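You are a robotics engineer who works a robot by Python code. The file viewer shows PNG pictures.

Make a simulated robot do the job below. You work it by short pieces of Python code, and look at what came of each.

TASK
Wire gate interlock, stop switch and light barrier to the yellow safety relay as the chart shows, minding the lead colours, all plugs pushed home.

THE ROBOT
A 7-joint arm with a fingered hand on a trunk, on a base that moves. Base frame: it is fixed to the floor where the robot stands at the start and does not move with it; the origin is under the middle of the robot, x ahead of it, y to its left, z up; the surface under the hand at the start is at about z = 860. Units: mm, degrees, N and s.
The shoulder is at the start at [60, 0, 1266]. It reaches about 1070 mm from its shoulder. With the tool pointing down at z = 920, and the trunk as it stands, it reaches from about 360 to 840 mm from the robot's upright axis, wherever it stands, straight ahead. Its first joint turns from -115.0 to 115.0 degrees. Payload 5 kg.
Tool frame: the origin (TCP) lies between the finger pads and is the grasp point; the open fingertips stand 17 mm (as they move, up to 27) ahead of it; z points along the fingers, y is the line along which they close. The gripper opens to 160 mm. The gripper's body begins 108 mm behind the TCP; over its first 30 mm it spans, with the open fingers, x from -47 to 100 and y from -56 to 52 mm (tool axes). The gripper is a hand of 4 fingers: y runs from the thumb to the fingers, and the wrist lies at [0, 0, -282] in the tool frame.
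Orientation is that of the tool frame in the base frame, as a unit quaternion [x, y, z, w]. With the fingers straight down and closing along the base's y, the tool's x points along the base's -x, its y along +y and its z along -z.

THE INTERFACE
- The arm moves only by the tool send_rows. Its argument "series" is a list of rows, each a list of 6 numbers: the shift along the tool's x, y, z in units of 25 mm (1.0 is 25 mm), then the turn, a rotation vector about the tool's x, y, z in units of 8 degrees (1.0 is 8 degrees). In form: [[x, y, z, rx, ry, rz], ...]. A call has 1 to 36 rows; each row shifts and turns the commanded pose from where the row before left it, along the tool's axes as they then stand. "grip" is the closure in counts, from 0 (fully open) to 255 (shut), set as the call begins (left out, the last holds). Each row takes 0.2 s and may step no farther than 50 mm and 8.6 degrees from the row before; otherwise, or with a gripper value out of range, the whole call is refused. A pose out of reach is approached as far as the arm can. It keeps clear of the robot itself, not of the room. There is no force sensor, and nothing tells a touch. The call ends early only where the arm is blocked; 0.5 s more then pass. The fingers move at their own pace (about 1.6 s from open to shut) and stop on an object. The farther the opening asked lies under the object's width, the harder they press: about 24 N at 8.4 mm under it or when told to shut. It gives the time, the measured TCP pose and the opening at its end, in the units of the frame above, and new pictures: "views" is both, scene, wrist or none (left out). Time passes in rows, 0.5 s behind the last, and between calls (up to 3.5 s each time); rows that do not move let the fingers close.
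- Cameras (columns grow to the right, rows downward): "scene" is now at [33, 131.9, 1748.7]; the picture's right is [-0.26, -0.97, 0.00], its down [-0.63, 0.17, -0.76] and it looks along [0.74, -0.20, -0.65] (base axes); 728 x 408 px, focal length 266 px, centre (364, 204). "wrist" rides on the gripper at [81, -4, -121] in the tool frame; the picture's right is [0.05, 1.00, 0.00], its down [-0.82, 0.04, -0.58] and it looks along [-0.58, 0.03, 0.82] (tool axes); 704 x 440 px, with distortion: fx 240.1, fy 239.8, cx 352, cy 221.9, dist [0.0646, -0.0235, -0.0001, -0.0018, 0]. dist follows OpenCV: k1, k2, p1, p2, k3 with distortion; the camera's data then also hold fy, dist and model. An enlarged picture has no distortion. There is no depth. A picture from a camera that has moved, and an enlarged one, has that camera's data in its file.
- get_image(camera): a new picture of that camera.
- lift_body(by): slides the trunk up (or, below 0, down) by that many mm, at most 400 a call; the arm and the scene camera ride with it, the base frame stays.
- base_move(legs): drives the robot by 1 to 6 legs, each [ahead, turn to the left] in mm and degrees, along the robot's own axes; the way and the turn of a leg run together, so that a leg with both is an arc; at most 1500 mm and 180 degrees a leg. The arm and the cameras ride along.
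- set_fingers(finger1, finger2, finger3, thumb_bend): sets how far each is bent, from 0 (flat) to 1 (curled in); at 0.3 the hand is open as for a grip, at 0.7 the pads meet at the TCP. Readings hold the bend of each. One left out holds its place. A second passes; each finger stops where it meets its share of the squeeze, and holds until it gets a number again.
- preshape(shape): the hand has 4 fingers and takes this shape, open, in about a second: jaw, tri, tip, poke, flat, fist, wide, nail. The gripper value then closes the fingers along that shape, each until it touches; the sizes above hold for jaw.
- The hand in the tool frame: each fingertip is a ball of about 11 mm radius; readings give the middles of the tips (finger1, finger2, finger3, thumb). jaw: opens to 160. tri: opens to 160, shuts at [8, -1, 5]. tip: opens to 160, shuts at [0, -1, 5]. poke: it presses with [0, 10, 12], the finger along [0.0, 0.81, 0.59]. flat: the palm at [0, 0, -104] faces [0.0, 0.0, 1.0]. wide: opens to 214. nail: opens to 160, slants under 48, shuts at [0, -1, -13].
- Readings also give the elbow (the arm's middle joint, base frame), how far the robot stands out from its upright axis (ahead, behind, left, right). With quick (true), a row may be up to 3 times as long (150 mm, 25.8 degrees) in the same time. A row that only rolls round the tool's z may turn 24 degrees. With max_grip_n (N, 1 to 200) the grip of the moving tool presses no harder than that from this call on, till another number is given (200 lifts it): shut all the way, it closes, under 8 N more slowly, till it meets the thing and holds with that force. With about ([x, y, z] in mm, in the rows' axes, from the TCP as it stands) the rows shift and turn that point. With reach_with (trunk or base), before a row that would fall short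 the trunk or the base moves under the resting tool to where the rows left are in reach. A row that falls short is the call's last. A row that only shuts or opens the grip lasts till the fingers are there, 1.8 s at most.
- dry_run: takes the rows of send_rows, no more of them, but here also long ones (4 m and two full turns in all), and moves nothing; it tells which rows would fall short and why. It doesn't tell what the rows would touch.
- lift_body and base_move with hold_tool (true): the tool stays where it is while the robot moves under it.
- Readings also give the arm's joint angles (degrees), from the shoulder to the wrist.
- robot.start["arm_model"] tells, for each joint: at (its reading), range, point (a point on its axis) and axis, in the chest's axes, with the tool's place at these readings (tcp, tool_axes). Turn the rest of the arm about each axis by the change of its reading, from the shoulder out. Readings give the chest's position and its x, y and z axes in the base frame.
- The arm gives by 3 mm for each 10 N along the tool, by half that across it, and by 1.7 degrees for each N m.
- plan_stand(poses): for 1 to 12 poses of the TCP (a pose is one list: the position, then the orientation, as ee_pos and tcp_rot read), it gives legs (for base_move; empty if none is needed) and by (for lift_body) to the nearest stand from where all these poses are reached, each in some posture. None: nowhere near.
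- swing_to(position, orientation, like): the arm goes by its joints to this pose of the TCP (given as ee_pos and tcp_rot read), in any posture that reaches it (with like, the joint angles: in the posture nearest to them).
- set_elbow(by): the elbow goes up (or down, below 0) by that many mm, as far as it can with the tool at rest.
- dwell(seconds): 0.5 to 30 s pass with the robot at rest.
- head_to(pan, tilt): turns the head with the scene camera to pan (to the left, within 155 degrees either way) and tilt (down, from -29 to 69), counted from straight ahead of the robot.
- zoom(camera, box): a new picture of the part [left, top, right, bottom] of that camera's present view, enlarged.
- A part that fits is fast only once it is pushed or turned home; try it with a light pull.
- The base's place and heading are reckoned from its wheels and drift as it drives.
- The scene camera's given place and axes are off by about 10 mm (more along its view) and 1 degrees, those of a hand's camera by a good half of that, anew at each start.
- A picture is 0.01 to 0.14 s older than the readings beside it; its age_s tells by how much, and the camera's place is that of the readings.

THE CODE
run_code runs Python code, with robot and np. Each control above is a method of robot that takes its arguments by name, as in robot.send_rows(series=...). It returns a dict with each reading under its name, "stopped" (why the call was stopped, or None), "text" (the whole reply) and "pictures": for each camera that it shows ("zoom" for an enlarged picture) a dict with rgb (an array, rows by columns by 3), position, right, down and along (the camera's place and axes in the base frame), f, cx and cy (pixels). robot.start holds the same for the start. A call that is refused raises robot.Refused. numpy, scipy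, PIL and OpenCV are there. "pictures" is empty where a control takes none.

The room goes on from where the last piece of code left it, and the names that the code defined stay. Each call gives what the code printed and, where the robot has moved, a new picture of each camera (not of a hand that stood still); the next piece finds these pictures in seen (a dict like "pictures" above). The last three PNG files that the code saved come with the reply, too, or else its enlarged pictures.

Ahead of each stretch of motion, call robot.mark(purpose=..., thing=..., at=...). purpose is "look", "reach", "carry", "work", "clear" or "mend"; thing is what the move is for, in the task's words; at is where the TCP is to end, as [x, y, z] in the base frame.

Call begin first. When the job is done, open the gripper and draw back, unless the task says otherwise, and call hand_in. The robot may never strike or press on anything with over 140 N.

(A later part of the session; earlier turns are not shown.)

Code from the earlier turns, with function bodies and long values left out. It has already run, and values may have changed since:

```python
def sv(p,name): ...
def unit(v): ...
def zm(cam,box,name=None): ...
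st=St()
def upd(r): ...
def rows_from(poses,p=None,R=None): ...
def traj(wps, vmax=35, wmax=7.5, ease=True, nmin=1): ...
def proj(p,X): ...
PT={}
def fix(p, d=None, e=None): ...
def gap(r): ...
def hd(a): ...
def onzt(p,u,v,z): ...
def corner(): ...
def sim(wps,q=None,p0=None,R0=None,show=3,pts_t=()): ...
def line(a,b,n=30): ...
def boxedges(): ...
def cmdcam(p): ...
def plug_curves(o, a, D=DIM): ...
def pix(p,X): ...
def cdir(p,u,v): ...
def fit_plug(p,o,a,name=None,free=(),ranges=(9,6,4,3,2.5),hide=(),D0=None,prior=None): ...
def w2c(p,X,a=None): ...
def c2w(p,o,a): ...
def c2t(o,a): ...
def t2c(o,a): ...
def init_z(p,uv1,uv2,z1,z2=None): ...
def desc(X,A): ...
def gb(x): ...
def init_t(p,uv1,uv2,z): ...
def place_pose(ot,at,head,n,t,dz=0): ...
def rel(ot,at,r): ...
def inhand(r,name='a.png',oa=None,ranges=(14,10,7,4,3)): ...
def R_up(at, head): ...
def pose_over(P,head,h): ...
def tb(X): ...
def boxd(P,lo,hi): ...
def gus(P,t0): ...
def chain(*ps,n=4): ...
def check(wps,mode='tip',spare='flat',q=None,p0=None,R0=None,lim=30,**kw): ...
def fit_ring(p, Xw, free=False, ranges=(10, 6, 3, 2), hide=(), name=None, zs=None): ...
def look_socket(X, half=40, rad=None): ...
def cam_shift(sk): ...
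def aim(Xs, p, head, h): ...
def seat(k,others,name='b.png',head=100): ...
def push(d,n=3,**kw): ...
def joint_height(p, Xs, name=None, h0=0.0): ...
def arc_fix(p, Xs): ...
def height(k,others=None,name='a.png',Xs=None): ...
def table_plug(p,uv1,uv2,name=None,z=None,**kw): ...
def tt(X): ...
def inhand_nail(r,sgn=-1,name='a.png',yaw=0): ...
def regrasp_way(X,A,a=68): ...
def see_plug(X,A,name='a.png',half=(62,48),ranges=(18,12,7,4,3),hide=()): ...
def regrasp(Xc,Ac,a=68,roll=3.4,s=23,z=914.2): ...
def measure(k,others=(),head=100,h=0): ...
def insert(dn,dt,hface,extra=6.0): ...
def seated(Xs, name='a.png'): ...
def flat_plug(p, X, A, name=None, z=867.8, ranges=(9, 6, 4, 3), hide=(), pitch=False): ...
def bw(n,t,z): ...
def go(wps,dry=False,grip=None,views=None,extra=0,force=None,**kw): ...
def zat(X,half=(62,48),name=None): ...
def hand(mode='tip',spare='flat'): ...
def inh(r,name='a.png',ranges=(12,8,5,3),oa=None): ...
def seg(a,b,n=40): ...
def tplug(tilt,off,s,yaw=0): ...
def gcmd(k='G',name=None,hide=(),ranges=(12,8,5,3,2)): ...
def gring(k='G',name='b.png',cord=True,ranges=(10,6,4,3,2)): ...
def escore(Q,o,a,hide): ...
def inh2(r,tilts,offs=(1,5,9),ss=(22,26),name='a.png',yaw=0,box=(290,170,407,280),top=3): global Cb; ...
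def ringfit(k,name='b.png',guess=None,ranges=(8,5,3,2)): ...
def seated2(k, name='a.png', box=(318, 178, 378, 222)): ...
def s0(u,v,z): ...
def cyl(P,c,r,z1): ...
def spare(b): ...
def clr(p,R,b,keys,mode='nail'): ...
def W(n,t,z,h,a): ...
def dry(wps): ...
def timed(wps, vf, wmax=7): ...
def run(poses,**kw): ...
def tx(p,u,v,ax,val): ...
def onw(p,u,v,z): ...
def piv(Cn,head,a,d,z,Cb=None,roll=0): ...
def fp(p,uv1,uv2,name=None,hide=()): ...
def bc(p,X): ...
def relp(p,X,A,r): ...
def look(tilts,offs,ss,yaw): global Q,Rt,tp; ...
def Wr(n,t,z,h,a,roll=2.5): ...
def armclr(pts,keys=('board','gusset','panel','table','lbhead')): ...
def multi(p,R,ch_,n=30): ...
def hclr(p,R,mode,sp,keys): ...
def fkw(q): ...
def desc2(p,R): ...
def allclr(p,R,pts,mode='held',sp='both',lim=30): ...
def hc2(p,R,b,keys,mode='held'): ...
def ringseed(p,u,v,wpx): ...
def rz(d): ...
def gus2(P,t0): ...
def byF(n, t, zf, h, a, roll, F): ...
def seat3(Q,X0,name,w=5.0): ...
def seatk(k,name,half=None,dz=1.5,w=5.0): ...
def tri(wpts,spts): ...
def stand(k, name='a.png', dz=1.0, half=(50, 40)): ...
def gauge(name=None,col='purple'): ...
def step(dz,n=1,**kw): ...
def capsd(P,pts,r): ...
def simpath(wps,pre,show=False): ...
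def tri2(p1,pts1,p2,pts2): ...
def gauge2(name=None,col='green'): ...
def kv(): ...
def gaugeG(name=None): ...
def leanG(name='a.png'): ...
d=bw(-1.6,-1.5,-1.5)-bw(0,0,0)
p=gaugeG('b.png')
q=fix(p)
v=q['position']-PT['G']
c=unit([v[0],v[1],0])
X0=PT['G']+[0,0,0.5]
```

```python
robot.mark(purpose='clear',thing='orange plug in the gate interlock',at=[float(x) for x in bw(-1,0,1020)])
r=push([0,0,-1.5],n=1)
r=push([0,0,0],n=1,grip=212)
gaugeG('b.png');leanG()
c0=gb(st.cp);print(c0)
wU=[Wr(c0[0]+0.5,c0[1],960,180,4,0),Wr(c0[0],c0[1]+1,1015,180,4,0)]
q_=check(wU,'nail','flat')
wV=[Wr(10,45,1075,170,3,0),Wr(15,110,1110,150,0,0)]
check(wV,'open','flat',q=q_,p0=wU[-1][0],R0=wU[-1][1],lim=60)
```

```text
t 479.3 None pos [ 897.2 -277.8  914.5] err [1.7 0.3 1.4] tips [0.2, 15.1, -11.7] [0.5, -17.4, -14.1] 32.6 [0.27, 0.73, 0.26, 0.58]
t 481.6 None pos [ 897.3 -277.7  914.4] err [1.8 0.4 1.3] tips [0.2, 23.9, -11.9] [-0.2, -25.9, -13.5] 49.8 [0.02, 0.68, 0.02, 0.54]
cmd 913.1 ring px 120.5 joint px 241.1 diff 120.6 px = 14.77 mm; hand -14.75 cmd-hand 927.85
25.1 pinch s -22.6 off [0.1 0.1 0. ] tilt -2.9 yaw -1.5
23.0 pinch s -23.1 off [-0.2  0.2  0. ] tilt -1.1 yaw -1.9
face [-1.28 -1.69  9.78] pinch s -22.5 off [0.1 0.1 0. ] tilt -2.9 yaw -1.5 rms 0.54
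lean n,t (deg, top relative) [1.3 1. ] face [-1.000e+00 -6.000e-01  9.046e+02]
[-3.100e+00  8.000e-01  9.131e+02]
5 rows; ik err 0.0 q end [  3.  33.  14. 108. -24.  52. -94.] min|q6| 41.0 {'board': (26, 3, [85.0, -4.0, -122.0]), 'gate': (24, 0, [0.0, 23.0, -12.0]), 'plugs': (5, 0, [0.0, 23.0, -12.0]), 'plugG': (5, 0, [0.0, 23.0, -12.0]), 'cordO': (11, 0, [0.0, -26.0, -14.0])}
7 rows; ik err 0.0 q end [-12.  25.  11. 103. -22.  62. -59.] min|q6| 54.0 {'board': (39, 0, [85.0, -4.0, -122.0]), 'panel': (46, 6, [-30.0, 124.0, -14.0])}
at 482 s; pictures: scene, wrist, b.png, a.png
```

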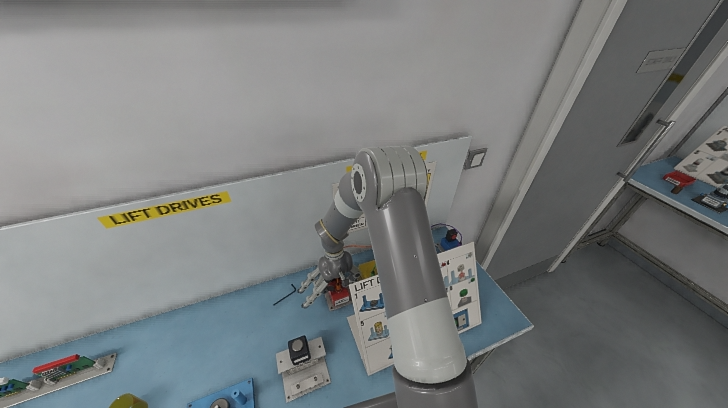

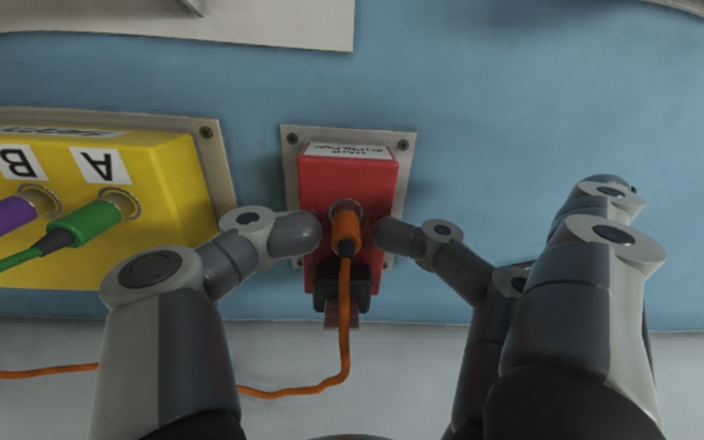

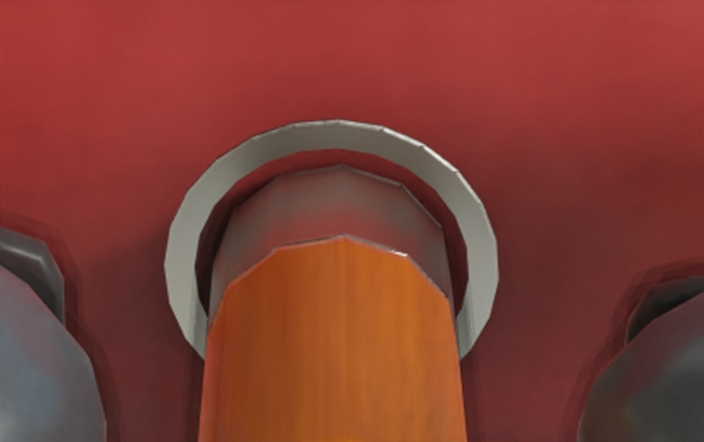

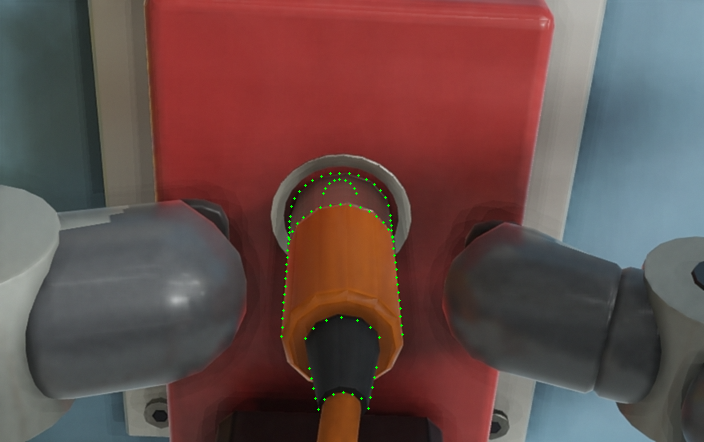

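```python
seatk('A','c.png')
robot.mark(purpose='clear',thing='hand clear of the plugs and leads',at=[float(x) for x in wV[-1][0]])
poses=traj(wU+wV,vmax=35)
i0=next(i for i,(p,R) in enumerate(poses) if p[2]>1010)
rows=rows_from(poses)
r=robot.send_rows(series=rows[:i0+1]);upd(r);print(r['stopped'],r['ee_pos'])
if not r['stopped']:
    r=robot.send_rows(series=rows[i0+1:]+[[0.]*6]*2,grip=0);upd(r);st.cp,st.cR=np.array(poses[-1][0]),poses[-1][1]
    print(r['stopped'],gb(st.p),gap(r),st.q)
```

```text
A uv 112 209 dist 202 elev 42 c.png shift [-0.9  0.6 -0.5] joint -0.25
None [898.6, -278.2, 1024.1]
None [  16.3  109.5 1112.1] 182.6 [-10.2  24.7  12.  102.9 -22.2  62.  -59.5]
at 485 s; pictures: scene, wrist, c.png
```

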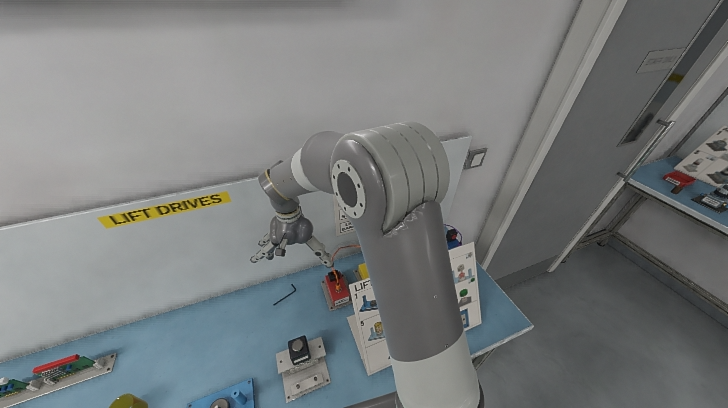

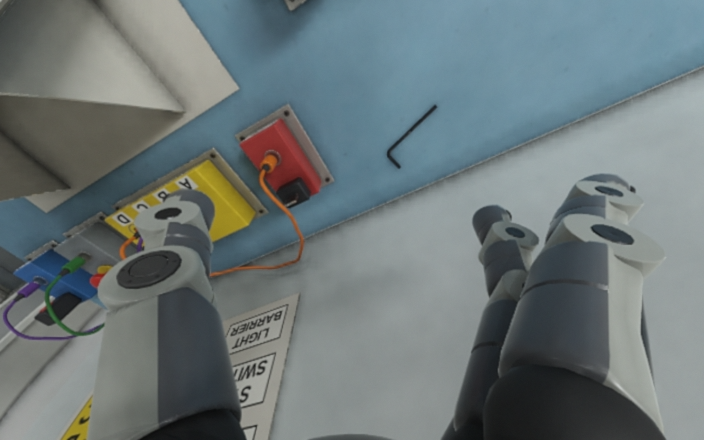

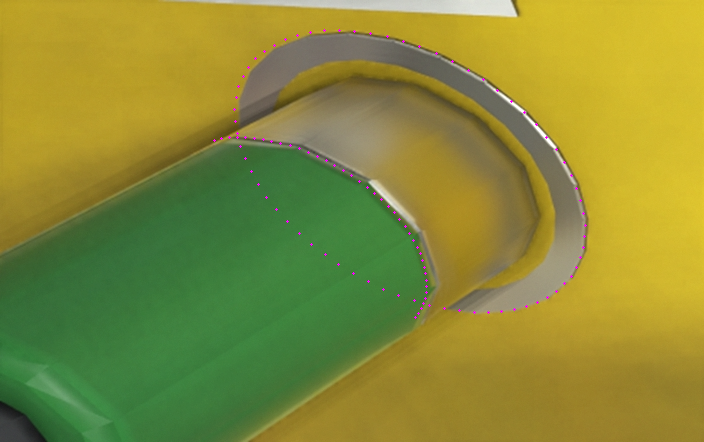

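```python
p=zm('wrist',[0,190,170,345],'a.png')
seatk('S','t1.png');seatk('L','t2.png');seatk('C','t3.png');seatk('G','t4.png')
from PIL import Image
ims=[Image.open(f't{i}.png').convert('RGB').resize((528,330)) for i in (1,2,3,4)]
M=Image.new('RGB',(1056,660))
for i,im in enumerate(ims): M.paste(im,((i%2)*528,(i//2)*330))
pk=zm('wrist',[230,90,460,235],'b.png');M.save('c.png')
Wp=robot.get_image(camera='wrist')['pictures']['wrist']
print(gb(onw(Wp,436,106,862.5)),gb(onw(Wp,388,153,862.5)))
sv(p,'a.png');sv(pk,'b.png');M.save('c.png')
```

```text
S uv 84 259 dist 632 elev 31 t1.png shift [-1.  -1.2 -0.3] joint -0.5
L uv 39 283 dist 746 elev 26 t2.png shift [-1.2 -0.9 -0.6] joint 0.2
C uv 156 222 dist 497 elev 41 t3.png shift [4.8 2.6 2.4] joint -1.45
G uv 273 161 dist 364 elev 64 t4.png shift [-1.9 -1.4 -0.9] joint -1.0
[ 48.  227.1 862.5] [ 78.4 143.8 862.5]
at 485 s; pictures: a.png, b.png, c.png
```

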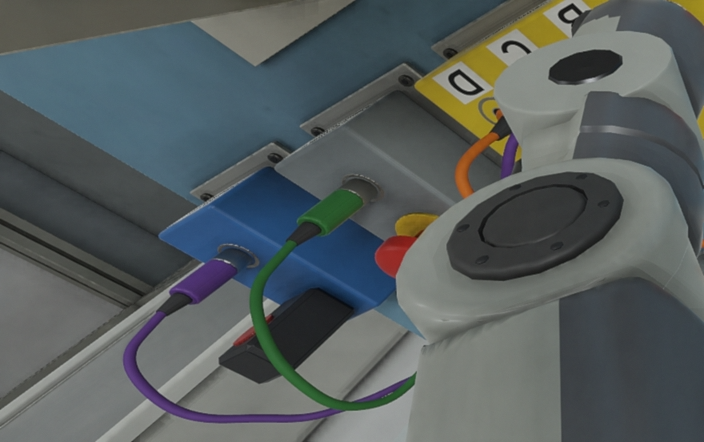

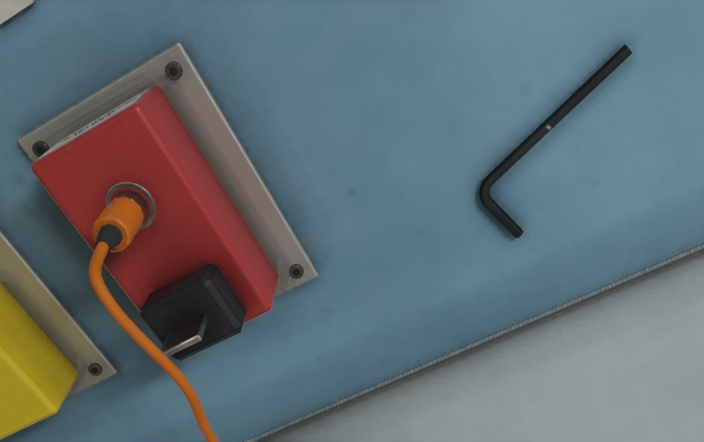

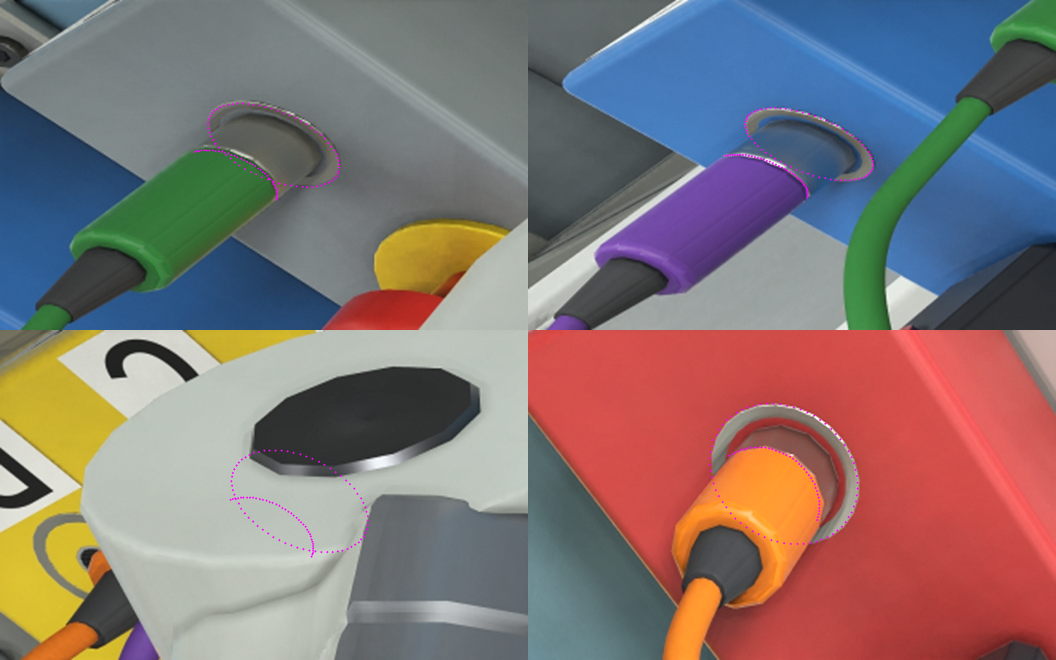

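Request:
hand_in()

```text
Handed in.
```

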